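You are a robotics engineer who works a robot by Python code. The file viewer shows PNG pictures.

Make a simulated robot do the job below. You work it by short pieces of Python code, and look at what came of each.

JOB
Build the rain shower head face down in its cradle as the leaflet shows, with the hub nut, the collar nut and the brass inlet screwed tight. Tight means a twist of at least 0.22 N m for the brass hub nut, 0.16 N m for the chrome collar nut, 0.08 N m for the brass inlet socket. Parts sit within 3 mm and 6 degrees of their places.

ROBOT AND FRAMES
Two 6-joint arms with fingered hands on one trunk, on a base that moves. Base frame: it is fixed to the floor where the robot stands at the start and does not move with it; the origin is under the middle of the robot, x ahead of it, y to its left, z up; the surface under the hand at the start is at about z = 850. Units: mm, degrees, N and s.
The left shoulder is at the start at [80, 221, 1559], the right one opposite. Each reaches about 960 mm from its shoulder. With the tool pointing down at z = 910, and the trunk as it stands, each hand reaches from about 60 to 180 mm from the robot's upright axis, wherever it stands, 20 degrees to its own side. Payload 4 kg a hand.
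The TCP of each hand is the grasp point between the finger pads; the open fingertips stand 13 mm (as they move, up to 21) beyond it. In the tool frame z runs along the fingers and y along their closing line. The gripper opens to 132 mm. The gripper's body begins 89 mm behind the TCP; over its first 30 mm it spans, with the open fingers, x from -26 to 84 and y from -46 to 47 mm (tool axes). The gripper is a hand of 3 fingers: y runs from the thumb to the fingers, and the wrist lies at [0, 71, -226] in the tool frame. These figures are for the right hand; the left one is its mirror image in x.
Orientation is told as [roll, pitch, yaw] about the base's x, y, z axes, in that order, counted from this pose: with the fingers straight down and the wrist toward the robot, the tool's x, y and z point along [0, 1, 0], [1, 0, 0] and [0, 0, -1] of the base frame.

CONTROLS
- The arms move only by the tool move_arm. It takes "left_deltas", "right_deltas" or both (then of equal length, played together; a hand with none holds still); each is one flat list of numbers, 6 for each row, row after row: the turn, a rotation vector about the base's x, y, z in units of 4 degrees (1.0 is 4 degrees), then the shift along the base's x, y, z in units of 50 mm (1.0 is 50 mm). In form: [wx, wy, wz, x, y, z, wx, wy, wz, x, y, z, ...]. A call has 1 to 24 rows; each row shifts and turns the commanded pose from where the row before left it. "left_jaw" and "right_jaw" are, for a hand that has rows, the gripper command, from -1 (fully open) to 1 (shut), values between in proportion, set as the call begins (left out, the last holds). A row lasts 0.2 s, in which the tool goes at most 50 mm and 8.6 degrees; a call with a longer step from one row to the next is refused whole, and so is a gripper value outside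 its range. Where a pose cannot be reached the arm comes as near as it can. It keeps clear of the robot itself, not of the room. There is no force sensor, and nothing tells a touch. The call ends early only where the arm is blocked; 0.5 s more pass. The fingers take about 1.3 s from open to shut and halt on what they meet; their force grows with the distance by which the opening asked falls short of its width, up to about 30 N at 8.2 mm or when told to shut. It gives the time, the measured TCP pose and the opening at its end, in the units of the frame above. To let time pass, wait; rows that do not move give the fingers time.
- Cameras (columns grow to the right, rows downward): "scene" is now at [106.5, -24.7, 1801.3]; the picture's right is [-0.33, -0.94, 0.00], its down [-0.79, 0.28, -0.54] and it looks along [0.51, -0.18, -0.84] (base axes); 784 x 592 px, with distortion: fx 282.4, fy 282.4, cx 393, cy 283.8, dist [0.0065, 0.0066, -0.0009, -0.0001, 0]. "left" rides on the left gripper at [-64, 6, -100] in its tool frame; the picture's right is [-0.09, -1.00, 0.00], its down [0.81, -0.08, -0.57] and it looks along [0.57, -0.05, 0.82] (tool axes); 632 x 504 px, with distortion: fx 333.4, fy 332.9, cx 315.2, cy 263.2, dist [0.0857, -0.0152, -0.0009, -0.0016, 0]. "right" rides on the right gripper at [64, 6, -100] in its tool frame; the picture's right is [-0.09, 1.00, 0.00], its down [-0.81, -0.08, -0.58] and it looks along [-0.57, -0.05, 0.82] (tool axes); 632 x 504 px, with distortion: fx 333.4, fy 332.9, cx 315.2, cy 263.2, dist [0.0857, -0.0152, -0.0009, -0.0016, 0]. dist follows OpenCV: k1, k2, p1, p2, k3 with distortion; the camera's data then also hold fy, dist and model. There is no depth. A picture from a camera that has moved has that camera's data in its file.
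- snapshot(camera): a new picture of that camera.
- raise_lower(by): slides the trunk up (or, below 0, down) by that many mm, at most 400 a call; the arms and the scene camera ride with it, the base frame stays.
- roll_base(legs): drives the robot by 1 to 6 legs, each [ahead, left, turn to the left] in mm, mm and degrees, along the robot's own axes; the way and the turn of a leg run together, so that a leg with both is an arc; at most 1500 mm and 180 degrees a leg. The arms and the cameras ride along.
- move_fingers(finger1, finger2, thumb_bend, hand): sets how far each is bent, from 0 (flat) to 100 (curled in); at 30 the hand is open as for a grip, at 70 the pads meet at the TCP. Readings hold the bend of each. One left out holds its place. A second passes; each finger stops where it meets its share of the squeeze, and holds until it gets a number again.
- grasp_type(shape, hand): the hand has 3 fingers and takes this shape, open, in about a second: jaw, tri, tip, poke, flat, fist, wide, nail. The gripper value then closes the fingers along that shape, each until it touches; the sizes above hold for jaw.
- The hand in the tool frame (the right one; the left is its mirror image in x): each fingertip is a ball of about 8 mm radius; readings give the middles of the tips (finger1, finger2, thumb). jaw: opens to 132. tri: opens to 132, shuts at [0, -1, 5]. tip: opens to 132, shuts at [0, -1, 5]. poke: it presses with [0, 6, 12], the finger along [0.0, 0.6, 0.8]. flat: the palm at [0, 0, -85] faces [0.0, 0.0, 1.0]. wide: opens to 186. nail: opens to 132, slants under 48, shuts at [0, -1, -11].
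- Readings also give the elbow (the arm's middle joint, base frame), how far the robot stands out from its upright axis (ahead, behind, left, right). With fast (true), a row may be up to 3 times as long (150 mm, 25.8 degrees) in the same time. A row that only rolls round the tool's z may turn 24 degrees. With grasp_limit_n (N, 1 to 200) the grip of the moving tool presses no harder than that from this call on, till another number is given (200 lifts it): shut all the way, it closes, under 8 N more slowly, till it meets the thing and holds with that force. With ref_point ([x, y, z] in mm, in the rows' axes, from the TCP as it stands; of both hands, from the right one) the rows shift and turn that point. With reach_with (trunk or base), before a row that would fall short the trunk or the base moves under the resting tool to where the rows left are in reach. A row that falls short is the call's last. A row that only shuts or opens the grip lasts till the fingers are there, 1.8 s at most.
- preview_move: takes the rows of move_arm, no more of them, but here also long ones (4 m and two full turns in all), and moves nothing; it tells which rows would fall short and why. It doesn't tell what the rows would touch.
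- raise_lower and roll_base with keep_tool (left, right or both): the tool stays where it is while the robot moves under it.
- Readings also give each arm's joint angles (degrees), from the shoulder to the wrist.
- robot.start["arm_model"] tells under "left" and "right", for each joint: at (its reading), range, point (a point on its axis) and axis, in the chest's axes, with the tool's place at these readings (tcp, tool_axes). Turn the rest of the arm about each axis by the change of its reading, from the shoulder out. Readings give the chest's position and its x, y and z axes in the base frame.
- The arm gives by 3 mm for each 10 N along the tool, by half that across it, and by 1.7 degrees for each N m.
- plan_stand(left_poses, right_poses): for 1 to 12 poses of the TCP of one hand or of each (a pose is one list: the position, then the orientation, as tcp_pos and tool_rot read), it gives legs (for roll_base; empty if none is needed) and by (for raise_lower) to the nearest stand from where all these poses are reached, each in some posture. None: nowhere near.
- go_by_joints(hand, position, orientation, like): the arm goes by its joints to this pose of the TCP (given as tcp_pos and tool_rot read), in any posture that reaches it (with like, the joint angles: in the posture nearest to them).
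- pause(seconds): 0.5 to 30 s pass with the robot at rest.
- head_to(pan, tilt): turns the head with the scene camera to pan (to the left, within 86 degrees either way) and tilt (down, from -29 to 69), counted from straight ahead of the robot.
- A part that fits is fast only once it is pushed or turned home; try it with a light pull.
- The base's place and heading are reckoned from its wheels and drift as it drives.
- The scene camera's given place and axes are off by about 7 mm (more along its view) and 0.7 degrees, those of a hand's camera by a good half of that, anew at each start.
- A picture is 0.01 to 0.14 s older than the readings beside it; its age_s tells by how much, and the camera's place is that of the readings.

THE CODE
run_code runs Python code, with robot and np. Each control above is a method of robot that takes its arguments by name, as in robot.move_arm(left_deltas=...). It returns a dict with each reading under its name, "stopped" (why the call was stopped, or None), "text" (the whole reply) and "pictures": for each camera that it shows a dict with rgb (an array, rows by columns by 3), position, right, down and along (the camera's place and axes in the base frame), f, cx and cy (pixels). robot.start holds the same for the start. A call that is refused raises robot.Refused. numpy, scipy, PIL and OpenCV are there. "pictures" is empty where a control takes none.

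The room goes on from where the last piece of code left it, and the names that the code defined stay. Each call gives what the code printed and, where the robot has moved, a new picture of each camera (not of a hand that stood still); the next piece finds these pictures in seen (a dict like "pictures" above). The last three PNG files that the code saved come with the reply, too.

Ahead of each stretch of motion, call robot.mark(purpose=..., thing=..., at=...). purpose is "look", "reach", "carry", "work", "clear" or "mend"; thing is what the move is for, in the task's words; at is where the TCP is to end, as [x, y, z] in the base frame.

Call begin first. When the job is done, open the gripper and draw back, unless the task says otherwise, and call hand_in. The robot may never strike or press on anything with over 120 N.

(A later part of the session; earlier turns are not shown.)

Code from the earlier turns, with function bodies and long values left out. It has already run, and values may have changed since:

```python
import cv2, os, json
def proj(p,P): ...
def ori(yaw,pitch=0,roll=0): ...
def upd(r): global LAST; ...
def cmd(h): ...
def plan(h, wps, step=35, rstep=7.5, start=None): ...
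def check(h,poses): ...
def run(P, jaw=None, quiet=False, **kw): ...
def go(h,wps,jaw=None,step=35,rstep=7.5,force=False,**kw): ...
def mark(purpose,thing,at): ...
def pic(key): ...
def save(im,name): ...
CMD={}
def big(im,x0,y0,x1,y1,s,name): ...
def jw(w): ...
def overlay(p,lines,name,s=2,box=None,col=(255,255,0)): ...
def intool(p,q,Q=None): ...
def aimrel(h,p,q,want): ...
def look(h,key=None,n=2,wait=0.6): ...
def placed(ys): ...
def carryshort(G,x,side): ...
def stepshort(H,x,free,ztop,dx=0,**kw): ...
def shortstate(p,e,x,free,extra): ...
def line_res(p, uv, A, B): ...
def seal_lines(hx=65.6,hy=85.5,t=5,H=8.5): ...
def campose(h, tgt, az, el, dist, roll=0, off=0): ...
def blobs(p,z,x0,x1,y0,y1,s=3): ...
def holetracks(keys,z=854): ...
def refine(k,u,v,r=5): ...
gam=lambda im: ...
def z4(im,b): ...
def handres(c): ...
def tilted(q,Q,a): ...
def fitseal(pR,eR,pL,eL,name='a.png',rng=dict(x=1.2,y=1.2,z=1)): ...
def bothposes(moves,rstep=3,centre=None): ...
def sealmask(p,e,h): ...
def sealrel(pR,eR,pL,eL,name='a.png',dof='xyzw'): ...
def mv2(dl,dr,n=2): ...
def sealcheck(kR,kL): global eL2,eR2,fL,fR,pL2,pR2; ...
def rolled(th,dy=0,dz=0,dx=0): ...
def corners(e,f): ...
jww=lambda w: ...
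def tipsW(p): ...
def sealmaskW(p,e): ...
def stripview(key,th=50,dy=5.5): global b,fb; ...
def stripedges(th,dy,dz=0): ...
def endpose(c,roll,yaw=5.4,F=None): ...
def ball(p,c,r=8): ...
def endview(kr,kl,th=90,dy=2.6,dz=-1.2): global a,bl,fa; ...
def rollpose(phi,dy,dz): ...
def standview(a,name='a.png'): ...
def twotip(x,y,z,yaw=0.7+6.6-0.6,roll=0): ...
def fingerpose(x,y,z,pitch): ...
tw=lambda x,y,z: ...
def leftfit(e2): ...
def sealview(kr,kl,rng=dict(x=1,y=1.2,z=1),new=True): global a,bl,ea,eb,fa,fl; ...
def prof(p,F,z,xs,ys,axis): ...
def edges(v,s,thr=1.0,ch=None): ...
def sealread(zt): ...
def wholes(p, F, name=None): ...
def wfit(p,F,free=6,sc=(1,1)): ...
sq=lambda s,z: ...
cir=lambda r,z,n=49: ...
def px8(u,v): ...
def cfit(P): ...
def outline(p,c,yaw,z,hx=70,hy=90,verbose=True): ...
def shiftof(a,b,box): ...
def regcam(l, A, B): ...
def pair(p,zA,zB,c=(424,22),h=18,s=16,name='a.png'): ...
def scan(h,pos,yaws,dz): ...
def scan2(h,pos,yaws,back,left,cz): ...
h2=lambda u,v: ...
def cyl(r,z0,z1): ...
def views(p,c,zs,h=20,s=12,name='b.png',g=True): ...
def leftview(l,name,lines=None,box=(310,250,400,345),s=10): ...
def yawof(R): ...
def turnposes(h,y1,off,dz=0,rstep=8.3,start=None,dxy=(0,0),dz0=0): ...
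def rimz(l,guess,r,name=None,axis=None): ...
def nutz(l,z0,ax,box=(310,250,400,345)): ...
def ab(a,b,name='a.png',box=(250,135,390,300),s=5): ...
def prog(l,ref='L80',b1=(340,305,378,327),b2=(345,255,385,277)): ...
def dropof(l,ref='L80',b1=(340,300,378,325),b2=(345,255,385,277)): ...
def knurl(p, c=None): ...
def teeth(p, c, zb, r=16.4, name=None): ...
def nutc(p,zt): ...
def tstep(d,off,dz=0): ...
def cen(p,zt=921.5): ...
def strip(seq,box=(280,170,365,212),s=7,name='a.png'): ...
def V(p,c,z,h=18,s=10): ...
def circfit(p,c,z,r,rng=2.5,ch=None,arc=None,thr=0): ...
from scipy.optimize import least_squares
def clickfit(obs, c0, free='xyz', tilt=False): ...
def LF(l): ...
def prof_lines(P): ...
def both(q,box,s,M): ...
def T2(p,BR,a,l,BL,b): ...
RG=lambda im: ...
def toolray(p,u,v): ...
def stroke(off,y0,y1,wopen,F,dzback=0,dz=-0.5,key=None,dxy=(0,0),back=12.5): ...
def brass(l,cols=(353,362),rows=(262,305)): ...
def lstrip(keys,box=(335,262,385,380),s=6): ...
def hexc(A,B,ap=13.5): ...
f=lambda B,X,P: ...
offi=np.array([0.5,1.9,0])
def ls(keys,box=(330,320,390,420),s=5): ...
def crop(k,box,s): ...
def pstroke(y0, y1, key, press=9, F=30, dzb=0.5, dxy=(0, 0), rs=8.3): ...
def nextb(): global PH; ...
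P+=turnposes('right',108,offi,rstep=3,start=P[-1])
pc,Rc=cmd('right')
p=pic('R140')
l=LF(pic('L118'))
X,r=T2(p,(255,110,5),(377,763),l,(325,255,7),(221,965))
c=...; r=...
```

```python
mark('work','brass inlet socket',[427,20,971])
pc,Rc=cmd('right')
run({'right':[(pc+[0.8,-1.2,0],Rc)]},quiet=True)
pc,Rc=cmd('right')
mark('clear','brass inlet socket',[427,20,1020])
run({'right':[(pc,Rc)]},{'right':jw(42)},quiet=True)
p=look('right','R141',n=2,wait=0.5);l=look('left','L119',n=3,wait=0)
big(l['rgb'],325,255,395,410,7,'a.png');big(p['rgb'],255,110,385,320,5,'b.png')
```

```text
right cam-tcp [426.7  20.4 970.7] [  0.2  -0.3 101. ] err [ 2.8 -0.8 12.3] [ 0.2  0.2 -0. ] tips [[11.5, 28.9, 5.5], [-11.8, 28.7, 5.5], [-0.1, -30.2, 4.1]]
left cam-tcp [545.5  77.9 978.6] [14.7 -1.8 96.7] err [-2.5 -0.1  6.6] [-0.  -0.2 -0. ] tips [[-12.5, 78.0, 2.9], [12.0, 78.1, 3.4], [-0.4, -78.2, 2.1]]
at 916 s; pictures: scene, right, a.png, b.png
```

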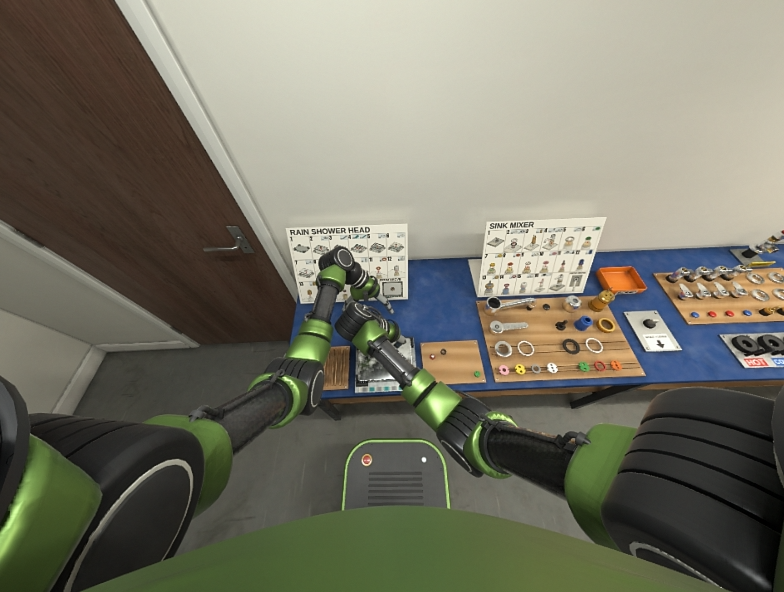

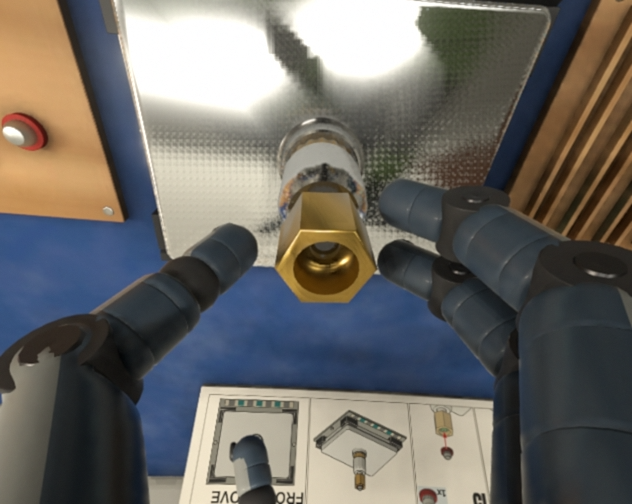

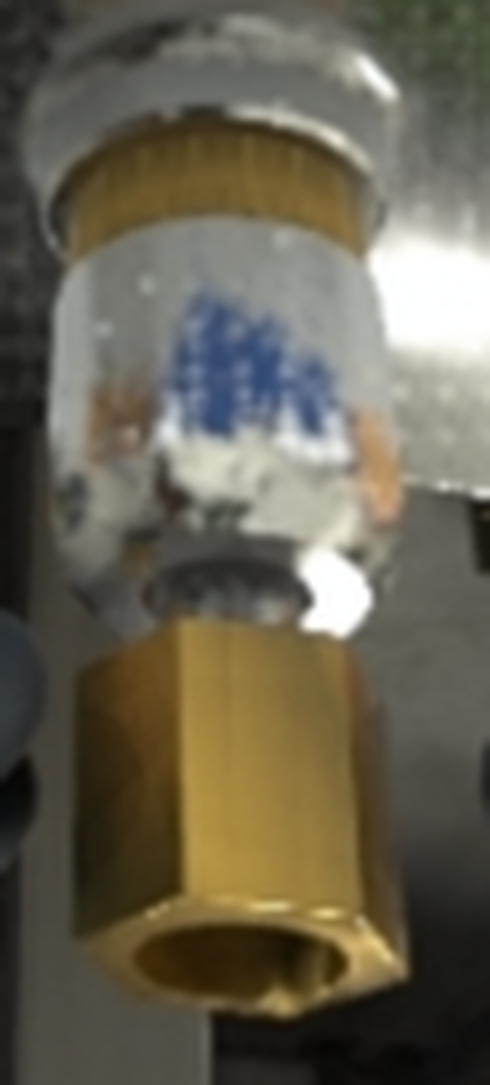

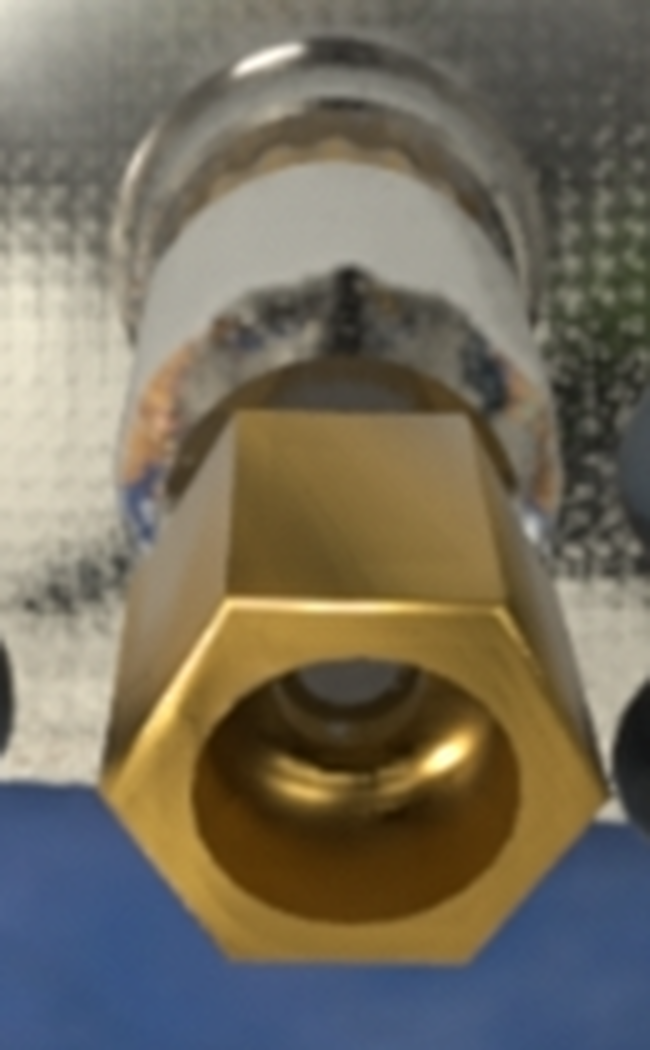

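```python
p=pic('R141');l=LF(pic('L119'))
X,r=T2(p,(255,110,5),(357,790),l,(325,255,7),(241,962));print('inlet top',X,r)
print(circfit(p,X,X[2],10.1,rng=1.5))
for k in ('R87','R88','R89','R109','R110','R111','R112','R113'): print(k,pic(k)['tool'][0].round(1))
save(np.vstack([np.hstack([crop(k,(220,140,440,320),2) for k in r]) for r in (('R87','R88','R89'),('R109','R110','R112'))]),'b.png')
save(np.hstack([crop(k,(290,290,440,440),4) for k in ('L85','L98','L99')]),'a.png')
```

```text
inlet top [425.64129131  23.87223655 983.79271035] [[0.1, -0.0], [0.1, 0.0]]
(array([426.29844265,  23.82988035, 983.79271035]), np.float64(20.11), 60)
R87 [ 419.6 -265.1  889.8]
R88 [ 419.6 -265.1  889.7]
R89 [429.7  21.2 942.8]
R109 [ 385.4 -230.   855.8]
R110 [ 384.1 -230.6  876.4]
R111 [ 384.2 -230.6  876.4]
R112 [427.7  23.1 973.6]
R113 [428.   23.2 967. ]
at 916 s; pictures: b.png, a.png
```

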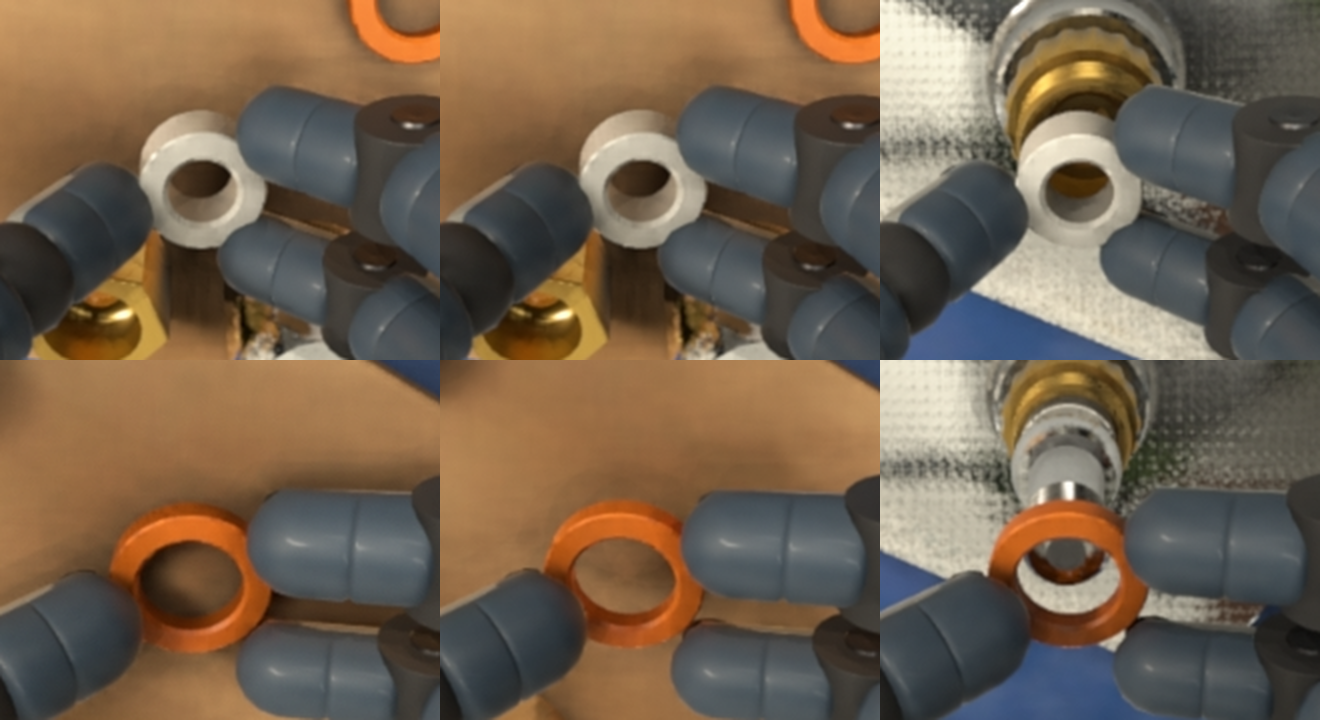

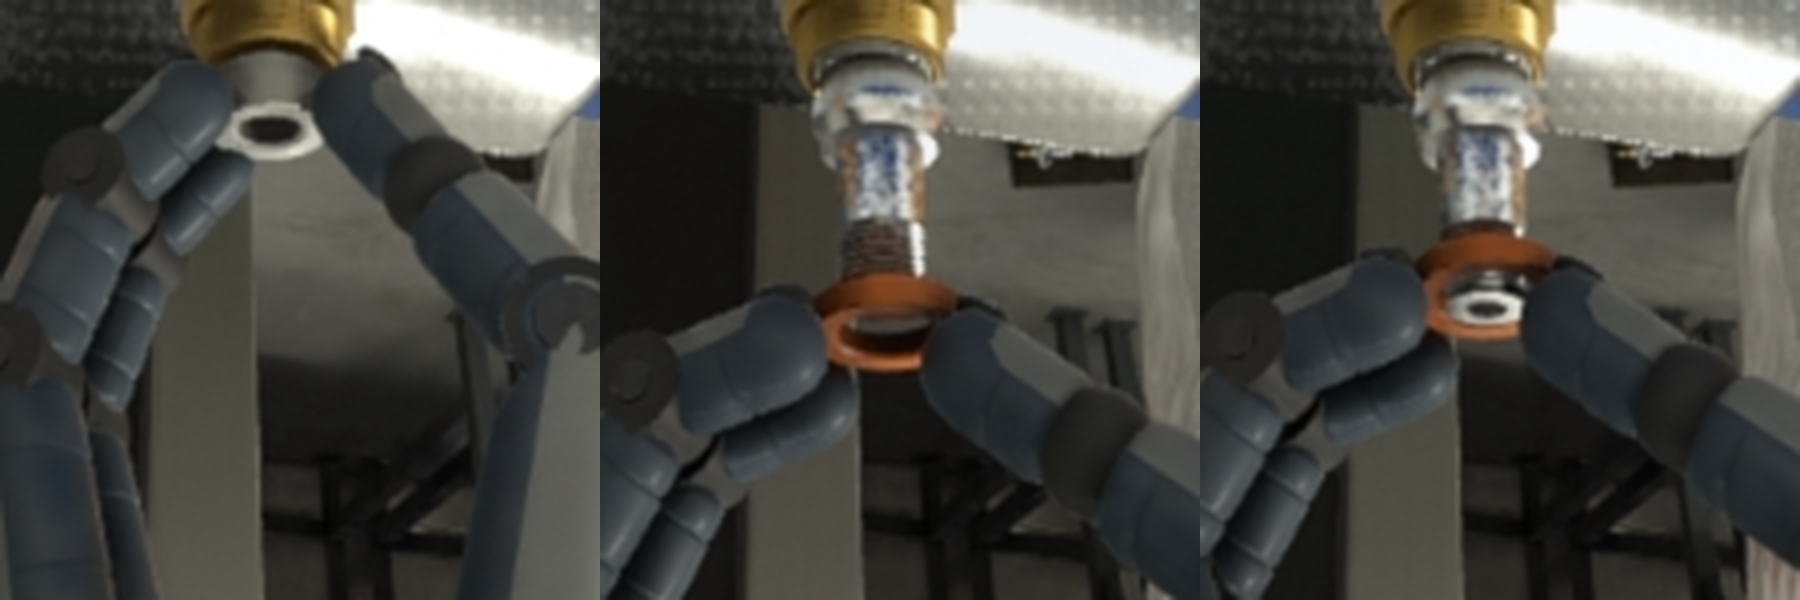

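```python
CMD['right']=(CMD['right'][0]+np.array([0,0,10.]),CMD['right'][1])
pc,Rc=cmd('right');print(pc)
mark('clear','brass inlet socket',[425,10,1015])
go('right',[(pc+[0,0,20],ori(106),20,7.5),(np.array([424.5,20,1012.]),ori(118),25,7.5)])
mark('reach','green restrictor disc',[372.5,-284.5,885])
r=robot.grasp_type(shape='nail',hand='right');upd(r)
W=[(np.array([418,-45,1012.]),ori(120),35,7.5),(np.array([378,-245,940.]),ori(120),45,7.5),(np.array([371.5,-284,882.]),ori(120),28,7.5)]
check('right',plan('right',W))
go('right',W,jaw=jw(31))
p=look('right','R142')
views(p,(371.5,-283),[864,857.5],h=20,s=15,name='b.png')
print(circfit(p,(371.5,-283),864,9.5))
```

```text
[423.86521898  21.16284226 968.41961337]
right t 916.7 tcp [ 427.1   18.9 1014. ] rpy [-1.000e-01 -3.000e-01  1.177e+02] err [ 2.6 -1.1  2. ] [ 0.3  0.1 -0.3] w 41.6 bend [57.0, 57.0, 57.0] stop None
right rows 10 min margin 9 max joint step 8 end q [-1, -16, 95, -39, -62, -107] 
right t 920.6 tcp [ 375.4 -284.7  884.3] rpy [ 1.000e-01 -3.000e-01  1.202e+02] err [ 3.9 -0.7  2.3] [0.2 0.2 0.2] w 31.0 bend [66.0, 66.0, 48.0] stop None
right cam-tcp [ 374.5 -284.5  884.5] [ 1.000e-01 -3.000e-01  1.201e+02] err [ 3.  -0.5  2.5] [0.2 0.2 0.1] tips [[12.7, 23.5, -11.9], [-12.2, 23.3, -11.4], [0.2, -23.5, -11.8]]
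(array([ 371.43845012, -282.34239204,  864.        ]), np.float64(18.86), 33)
at 921 s; pictures: scene, right, b.png
```

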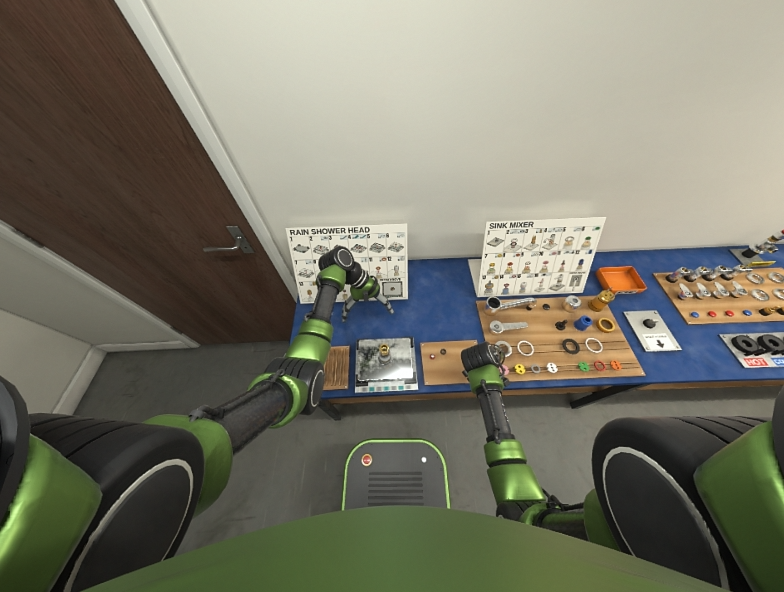

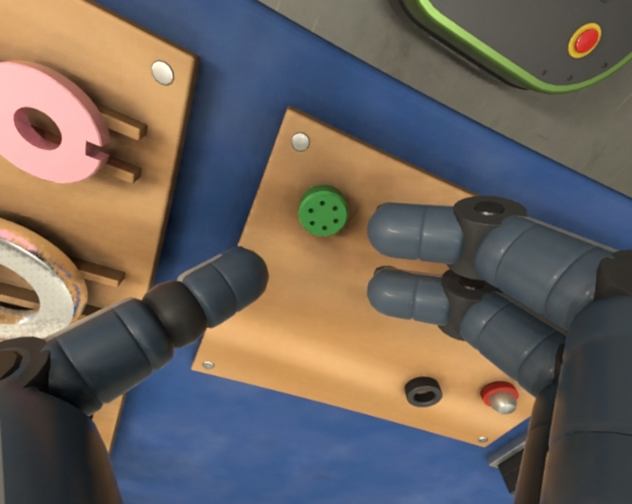

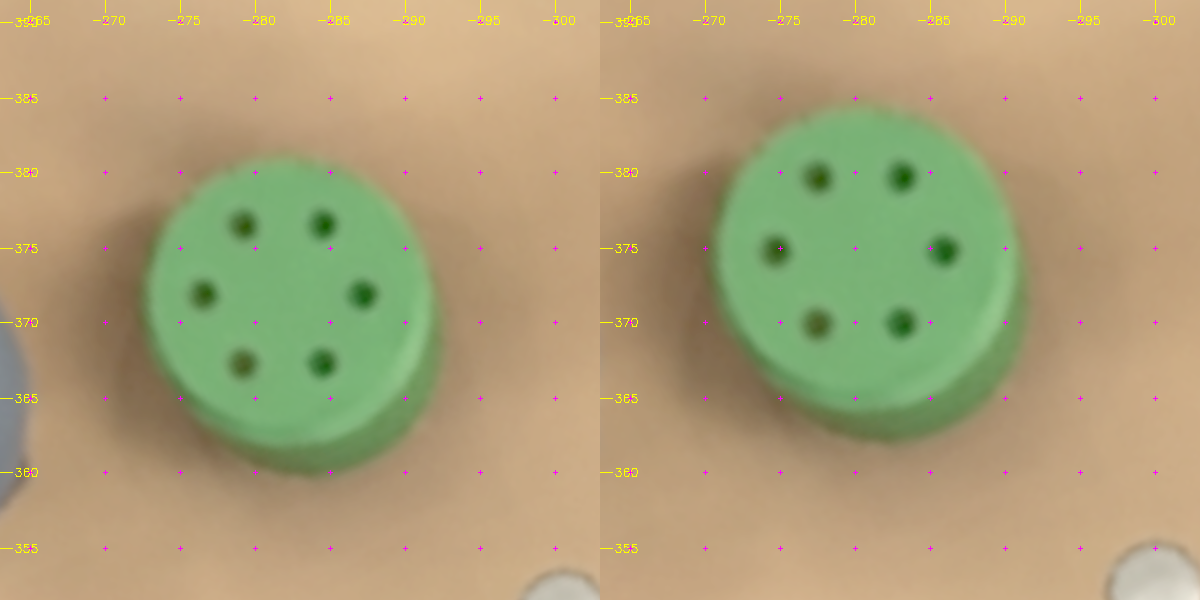

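```python
p=pic('R142')
tgt=aimrel('right',p,np.array([371.8,-282.0,860.5]),(0.3,1.2,-2.0));print(tgt,cmd('right')[0])
pc,Rc=cmd('right')
mark('reach','green restrictor disc',tgt.round().tolist())
go('right',[(np.array([tgt[0],tgt[1],tgt[2]+8]),Rc,10,7.5),(tgt+[0,0,0.5],Rc,4,7.5)])
p=look('right','R143')
views(p,(371.5,-283),[864,857.5],h=20,s=15,name='b.png')
c,d,n=circfit(p,(371.8,-282),864,9.3,rng=1.5);print(c,d,n,intool(p,c))
```

```text
[ 369.62586102 -282.41511005  855.99467727] [ 371.5 -284.   882. ]
right t 922.4 tcp [ 372.4 -281.7  857. ] rpy [ 1.000e-01 -4.000e-01  1.202e+02] err [2.8 0.7 0.5] [0.3 0.3 0.2] w 31.0 bend [66.0, 66.0, 48.0] stop None
right cam-tcp [ 372.1 -283.   857. ] [ -0.   -0.3 120.3] err [ 2.5 -0.6  0.5] [0.2 0.1 0.3] tips [[12.7, 23.5, -11.9], [-12.2, 23.3, -11.4], [0.2, -23.5, -11.8]]
[ 371.64224303 -282.23497888  864.        ] 18.99 44 [-1.78357899e-03  9.30316586e-01 -7.00766952e+00]
at 923 s; pictures: scene, right, b.png
```

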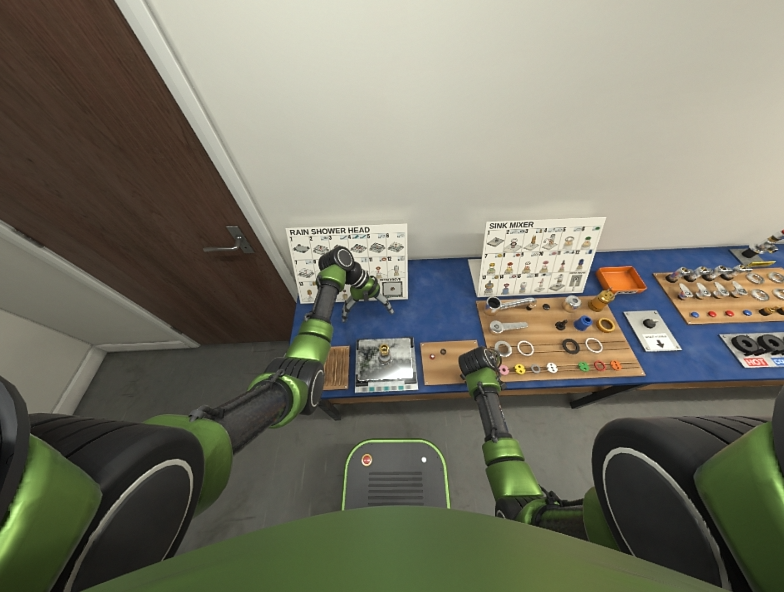

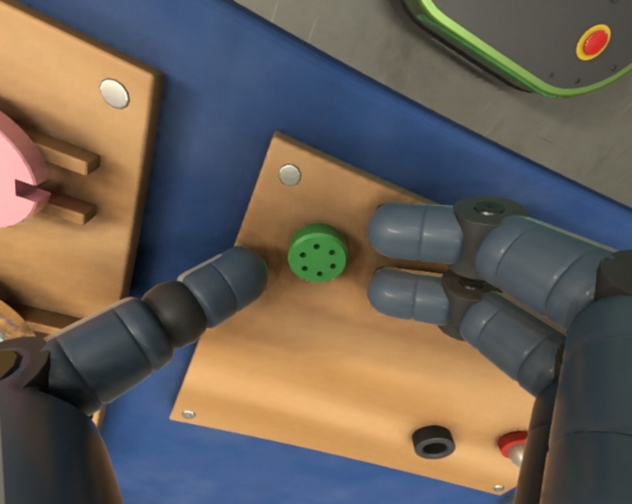

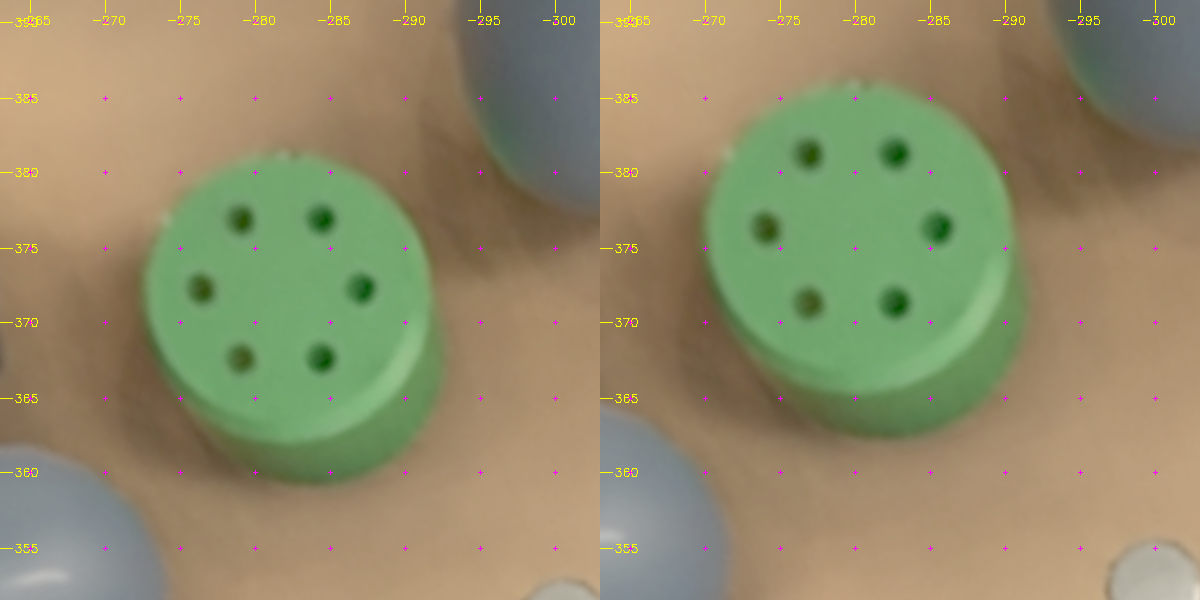

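```python
pc,Rc=cmd('right')
mark('reach','green restrictor disc',[372,-283,858])
run({'right':[(pc+[0,0,1.3],Rc)]})
pc,Rc=cmd('right')
run({'right':[(pc,Rc)]},{'right':1},grasp_limit_n=5)
p0=look('right','R144',wait=0)
mark('carry','green restrictor disc',[372,-283,880])
go('right',[(pc+[0,0,24],Rc,8,7.5)])
p=look('right','R145')
ab(p0,p,'a.png',(265,200,375,310),6)
```

```text
right t 923.6 tcp [ 372.  -282.3  858.6] rpy [ 1.000e-01 -3.000e-01  1.202e+02] err [2.4 0.1 0.8] [0.2 0.2 0.2] w 31.0 bend [66.0, 66.0, 48.0] stop None
right t 925.4 tcp [ 373.1 -282.9  859.7] rpy [ 1.000e-01 -3.000e-01  1.202e+02] err [ 3.5 -0.5  1.9] [0.2 0.2 0.2] w 8.8 bend [73.0, 73.0, 55.0] stop None
right cam-tcp [ 371.7 -284.   860. ] [-1.000e-01 -2.000e-01  1.202e+02] err [ 2.  -1.6  2.2] [0.2 0.  0.2] tips [[12.6, 12.2, -11.3], [-12.1, 11.6, -11.4], [0.3, -11.5, -12.9]]
right t 926.4 tcp [ 372.4 -282.8  883.7] rpy [ 1.000e-01 -3.000e-01  1.202e+02] err [ 2.8 -0.4  1.9] [0.2 0.2 0.2] w 8.2 bend [73.0, 73.0, 55.0] stop None
right cam-tcp [ 373.3 -283.7  883.3] [-1.000e-01 -2.000e-01  1.201e+02] err [ 3.7 -1.3  1.5] [0.2 0.1 0.1] tips [[12.6, 12.2, -11.3], [-12.1, 11.6, -11.4], [0.3, -11.5, -12.9]]
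at 927 s; pictures: scene, right, a.png
```

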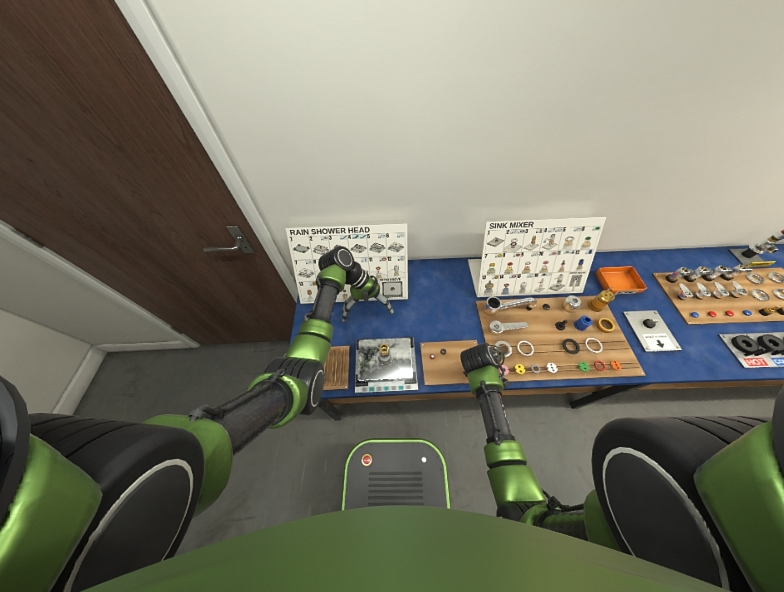

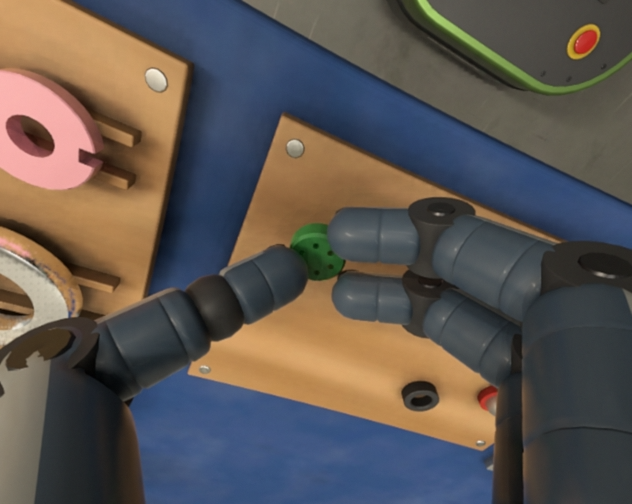

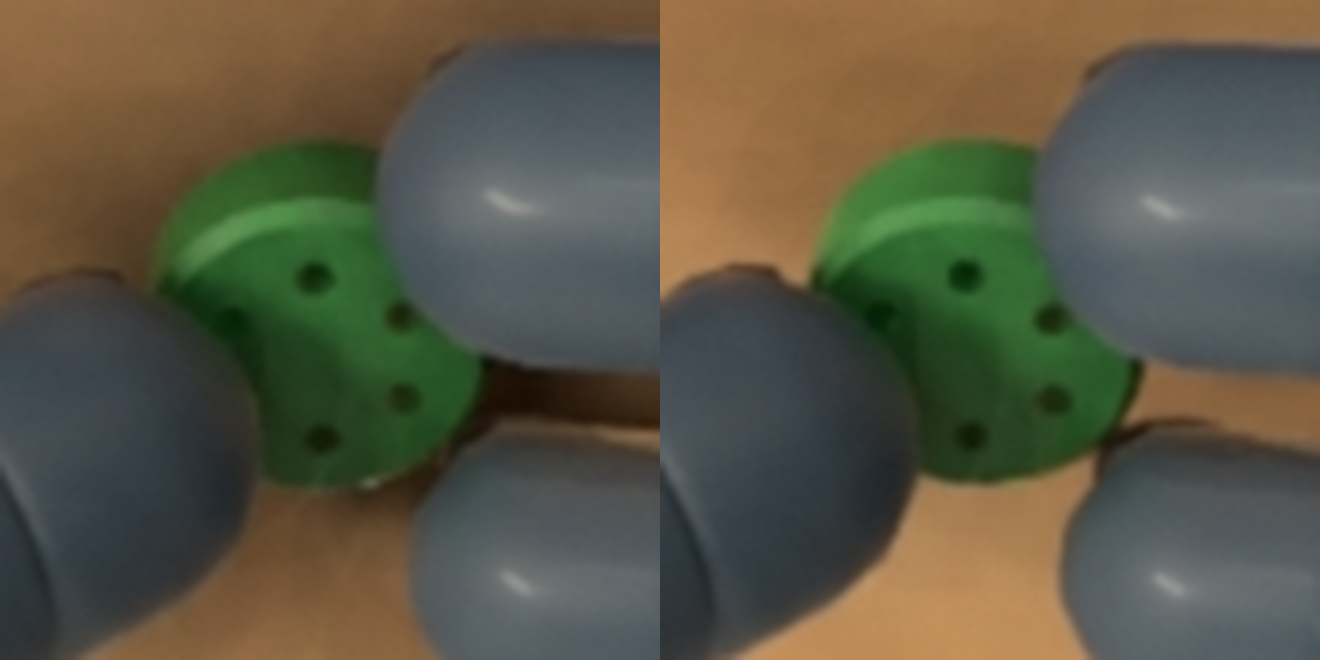

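```python
pc,Rc=cmd('right')
q=np.array([424.0,23.6,992.5])
mark('carry','green restrictor disc',q.round().tolist())
W=[(np.array([376,-245,935.]),Rc,25,7.5),(np.array([412,-70,1005.]),Rc,30,7.5),(q+[-1,-12,9],Rc,22,7.5),(q,Rc,8,7.5)]
check('right',plan('right',W))
go('right',W)
p=look('right','R146');l=look('left','L120',n=3,wait=0)
big(l['rgb'],320,355,405,440,11,'a.png');big(p['rgb'],265,180,375,310,8,'b.png')
```

```text
right rows 16 min margin 9 max joint step 5 end q [-46, 9, 88, -40, -104, -84] 
right t 931.3 tcp [426.9  25.9 993.3] rpy [ 1.000e-01 -3.000e-01  1.202e+02] err [2.9 2.3 0.8] [0.2 0.2 0.2] w 8.3 bend [73.0, 73.0, 55.0] stop None
right cam-tcp [425.8  24.7 991.9] [  0.   -0.2 120.2] err [ 1.8  1.1 -0.6] [0.2 0.1 0.2] tips [[12.6, 12.2, -11.3], [-12.1, 11.6, -11.4], [-0.3, -11.2, -13.2]]
left cam-tcp [544.   77.3 977.3] [14.8 -1.8 96.8] err [-4.  -0.7  5.3] [-0.  -0.1  0. ] tips [[-12.5, 78.0, 2.9], [12.0, 78.1, 3.4], [-0.4, -78.2, 2.1]]
at 932 s; pictures: scene, right, a.png, b.png
```

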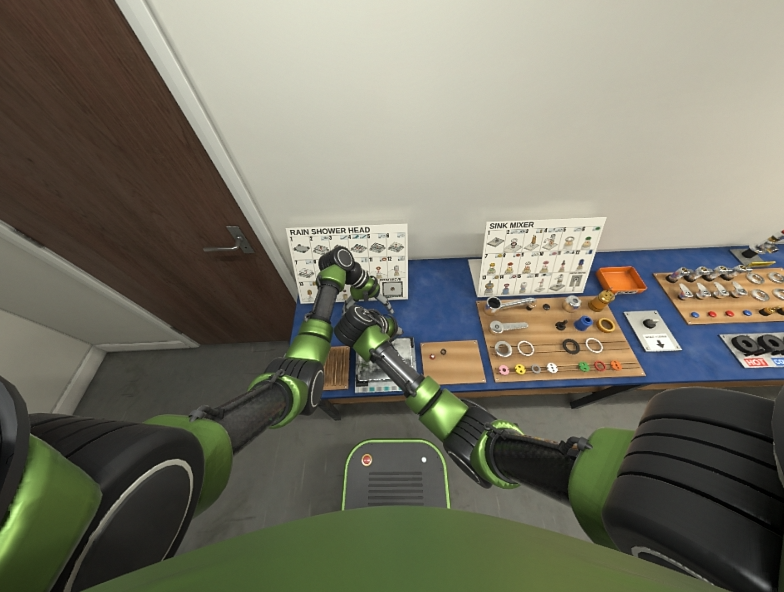

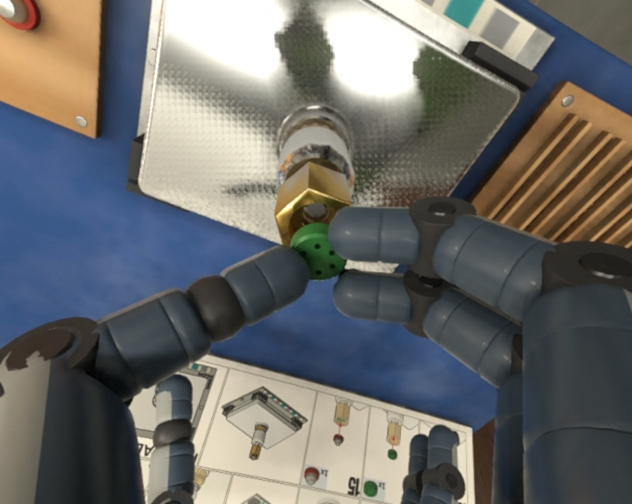

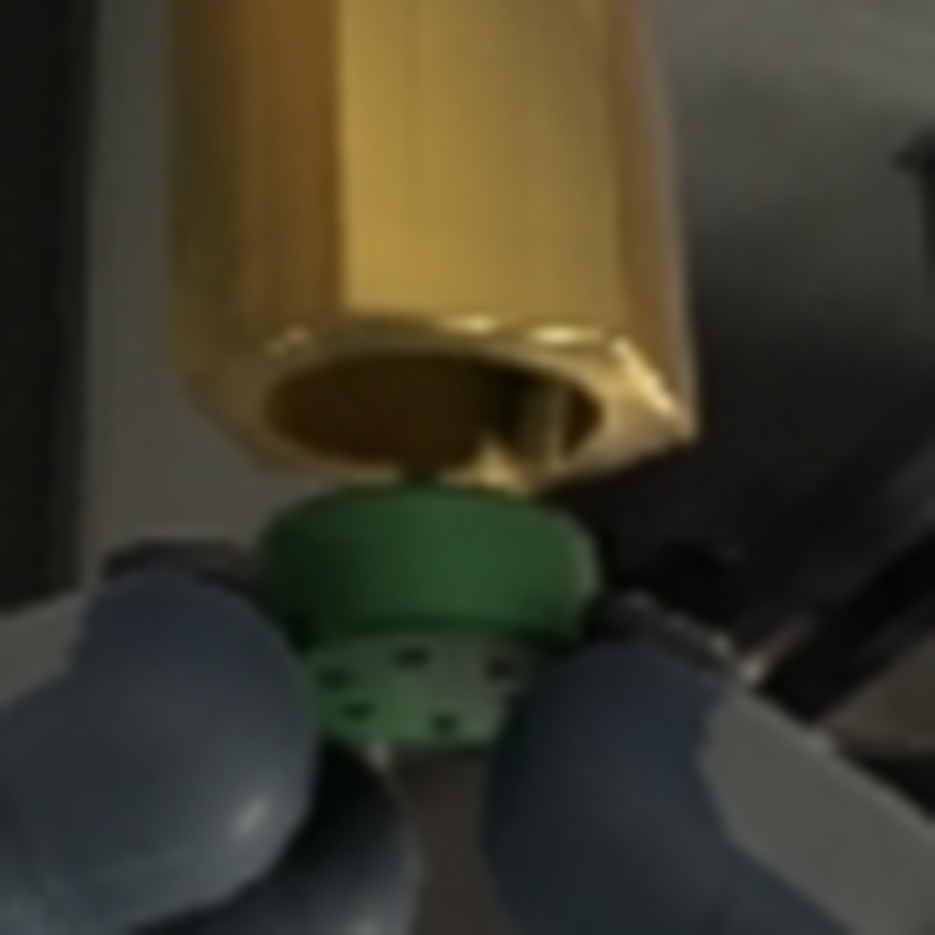

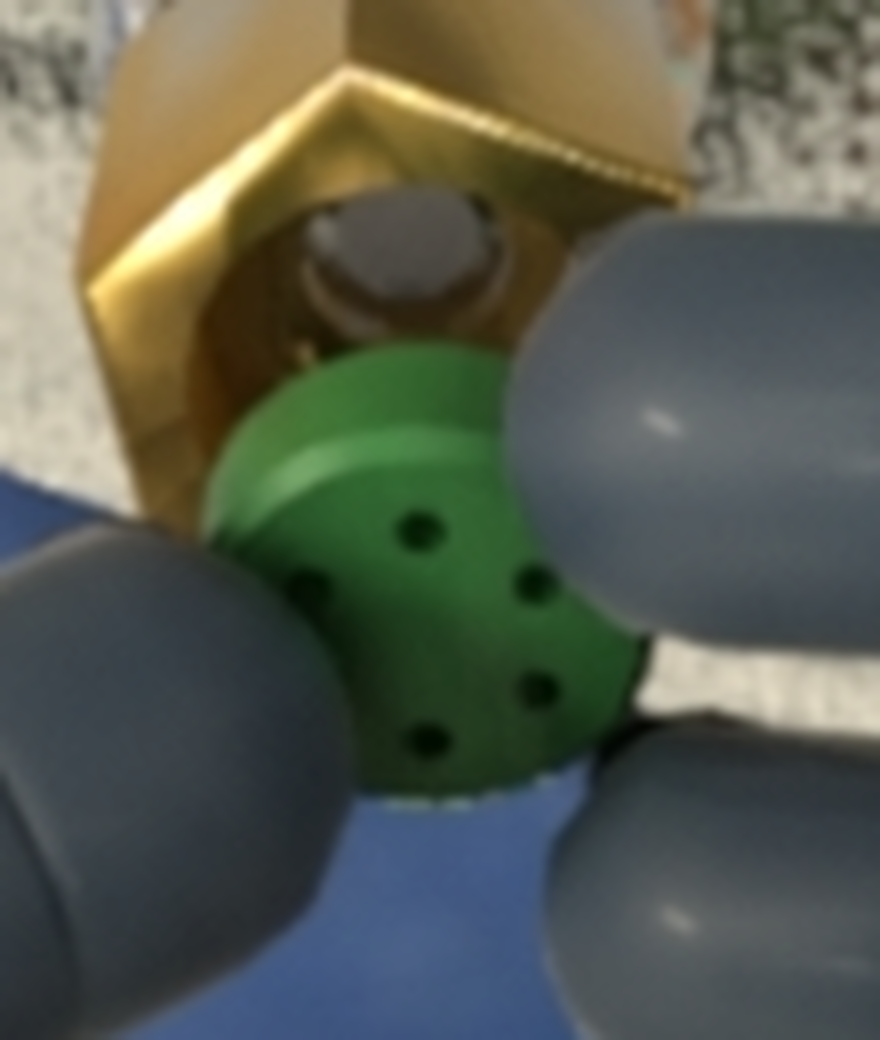

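```python
p=pic('R146');l=LF(pic('L120'))
BR=(265,180,8);BL=(320,355,11)
D,r=T2(p,BR,(424,635),l,BL,(428,690));print('disc top',D,r,intool(p,D))
c,t,r=clickfit([(p,BR,[(187,380),(195,320),(235,250),(310,203),(400,185),(500,200),(570,245),(205,460)],10.1,0),(l,BL,[(265,412),(320,368),(430,350),(540,368),(603,415),(560,458),(430,475),(320,458)],10.1,0)],(426,23.8,983.8));print('inlet',c,r)
cb,t,r=clickfit([(p,BR,[(203,520),(230,440),(300,375),(420,340),(500,352)],9.55,-6.3),(l,BL,[(262,545),(310,500),(420,482),(530,500),(598,560)],9.55,-6.3),
  (p,BR,[(424,635)],0,0),(l,BL,[(428,690)],0,0)],D,tilt=True);print('disc',cb,t,r)
```

```text
disc top [425.76025584  25.3045063  998.75980548] [[-1.5, -0.2], [-0.8, 0.1]] [-0.23550396  0.5954272  -6.90410235]
inlet [423.68  24.29 983.26] [-0.9 -0.3  0.3 -0.  -0.2 -0.  -0.3 -0.9 -1.8 -1.1 -0.1  0.1  0.9  0.4
  0.  -0.3]
disc [425.69  25.49 998.58] [1.1 9. ] [-0.1 -1.  -0.5  0.6  0.6 -1.2  0.3  0.4  0.8  2.  -0.9 -0.5 -1.2 -0.3
  0.   0.2]
at 932 s; pictures: none, as the robot has not moved
```

```python
def fB(B,q): return np.array([B[0]+(q[0]+.5)/B[2]-.5,B[1]+(q[1]+.5)/B[2]-.5])
def hexfit(obs,c0=(425,24,983.5),a0=35):
    def res(x):
        o=[]
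        for p,B,k,q in obs:
            a=np.radians(x[3]+60*k);o+=list(proj(p,np.array([x[0]+x[4]*np.cos(a),x[1]+x[4]*np.sin(a),x[2]]))-fB(B,q))
        return np.array(o)
    r=least_squares(res,[*c0,a0,15.5]);return r.x.round(2),r.fun.round(1)
x,r=hexfit([(p,BR,3,(348,72)),(p,BR,4,(92,295)),(p,BR,2,(690,197)),(l,BL,0,(345,315)),(l,BL,5,(622,342)),(l,BL,4,(692,432)),(l,BL,3,(530,492)),(l,BL,2,(255,462)),(l,BL,1,(175,372))]);print(x,r)
A=np.linspace(0,2*np.pi,60)
ring=lambda c,r:np.c_[c[0]+r*np.cos(A),c[1]+r*np.sin(A),np.full(60,c[2])]
Db=D+[-0.45,0,-6.7]
save(overlay(p,[ring(x[:3],10.1),ring(Db,9.55)],None,s=8,box=(265,180,375,310)),'b.png')
save(overlay(l,[ring(x[:3],10.1),ring(Db,9.55)],None,s=11,box=(320,355,405,440)),'a.png')
print(Db-x[:3])
```

```text
[424.05  24.14 982.94  33.65  15.12] [-0.5  0.6 -2.1 -1.1 -1.4  0.  -0.4 -0.6 -1.2 -0.3 -1.4  0.3 -3.3  0.3
 -0.5  0.5 -1.   0.5]
[1.26025584 1.1645063  9.11980548]
at 932 s; pictures: b.png, a.png
```

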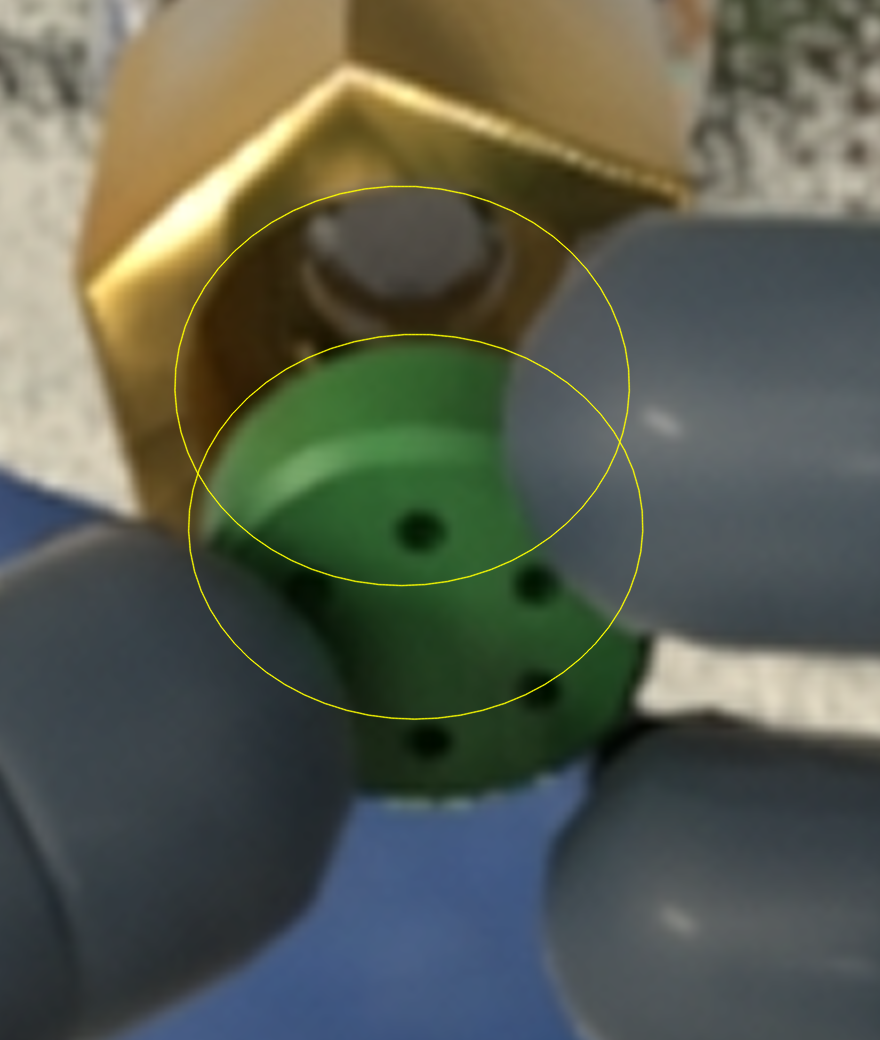

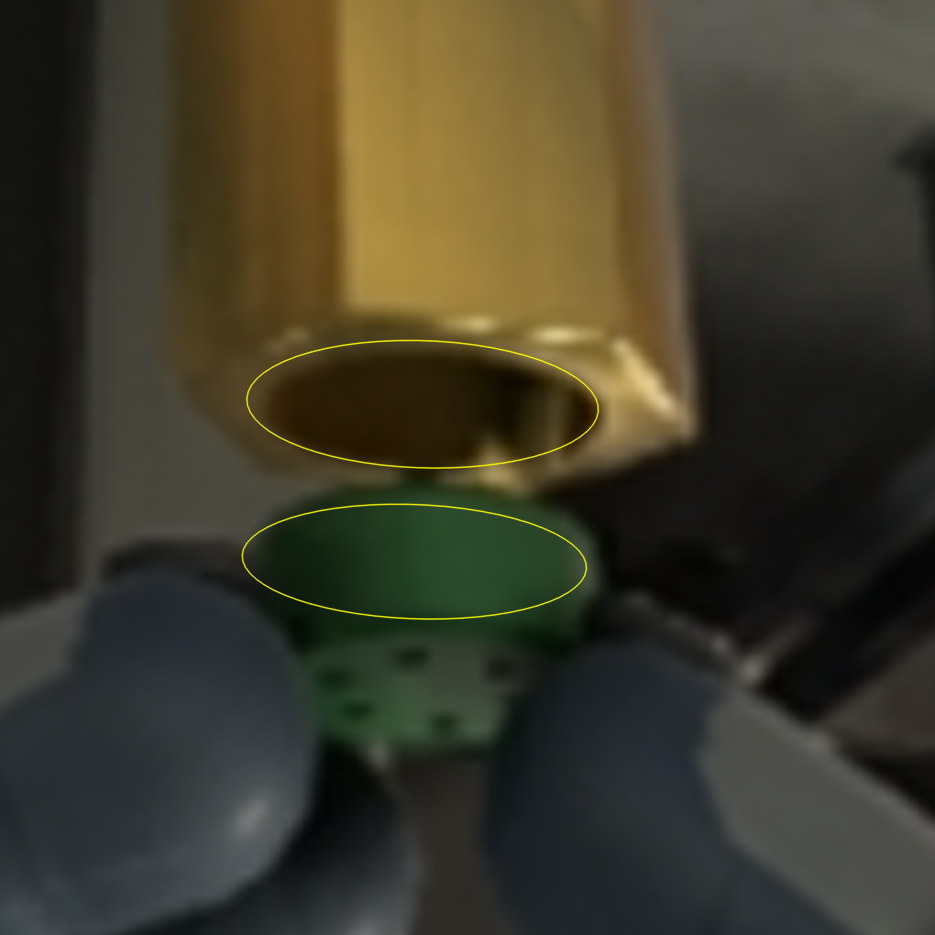

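```python
pc,Rc=cmd('right')
q=pc+[-1.2,-0.9,-6.3]
mark('carry','green restrictor disc',q.round().tolist())
go('right',[(pc+[-1.2,-0.9,-3],Rc,4,7.5),(q,Rc,2,7.5)])
p=look('right','R147');l=look('left','L121',n=3,wait=0)
big(l['rgb'],320,355,405,440,11,'a.png');big(p['rgb'],265,180,375,310,8,'b.png')
```

```text
right t 932.9 tcp [426.3  21.5 985.3] rpy [ 1.000e-01 -3.000e-01  1.202e+02] err [ 3.5 -1.2 -0.9] [0.2 0.2 0.2] w 8.2 bend [73.0, 73.0, 55.0] stop None
right cam-tcp [424.2  21.4 986.8] [  0.   -0.2 120.2] err [ 1.4 -1.3  0.6] [0.2 0.1 0.2] tips [[12.6, 12.2, -11.3], [-12.1, 11.6, -11.4], [-0.3, -11.2, -13.2]]
left cam-tcp [544.   77.3 977.3] [14.8 -1.8 96.8] err [-4.  -0.7  5.3] [-0.  -0.1  0. ] tips [[-12.5, 78.0, 2.9], [12.0, 78.1, 3.4], [-0.4, -78.2, 2.1]]
at 933 s; pictures: scene, right, a.png, b.png
```

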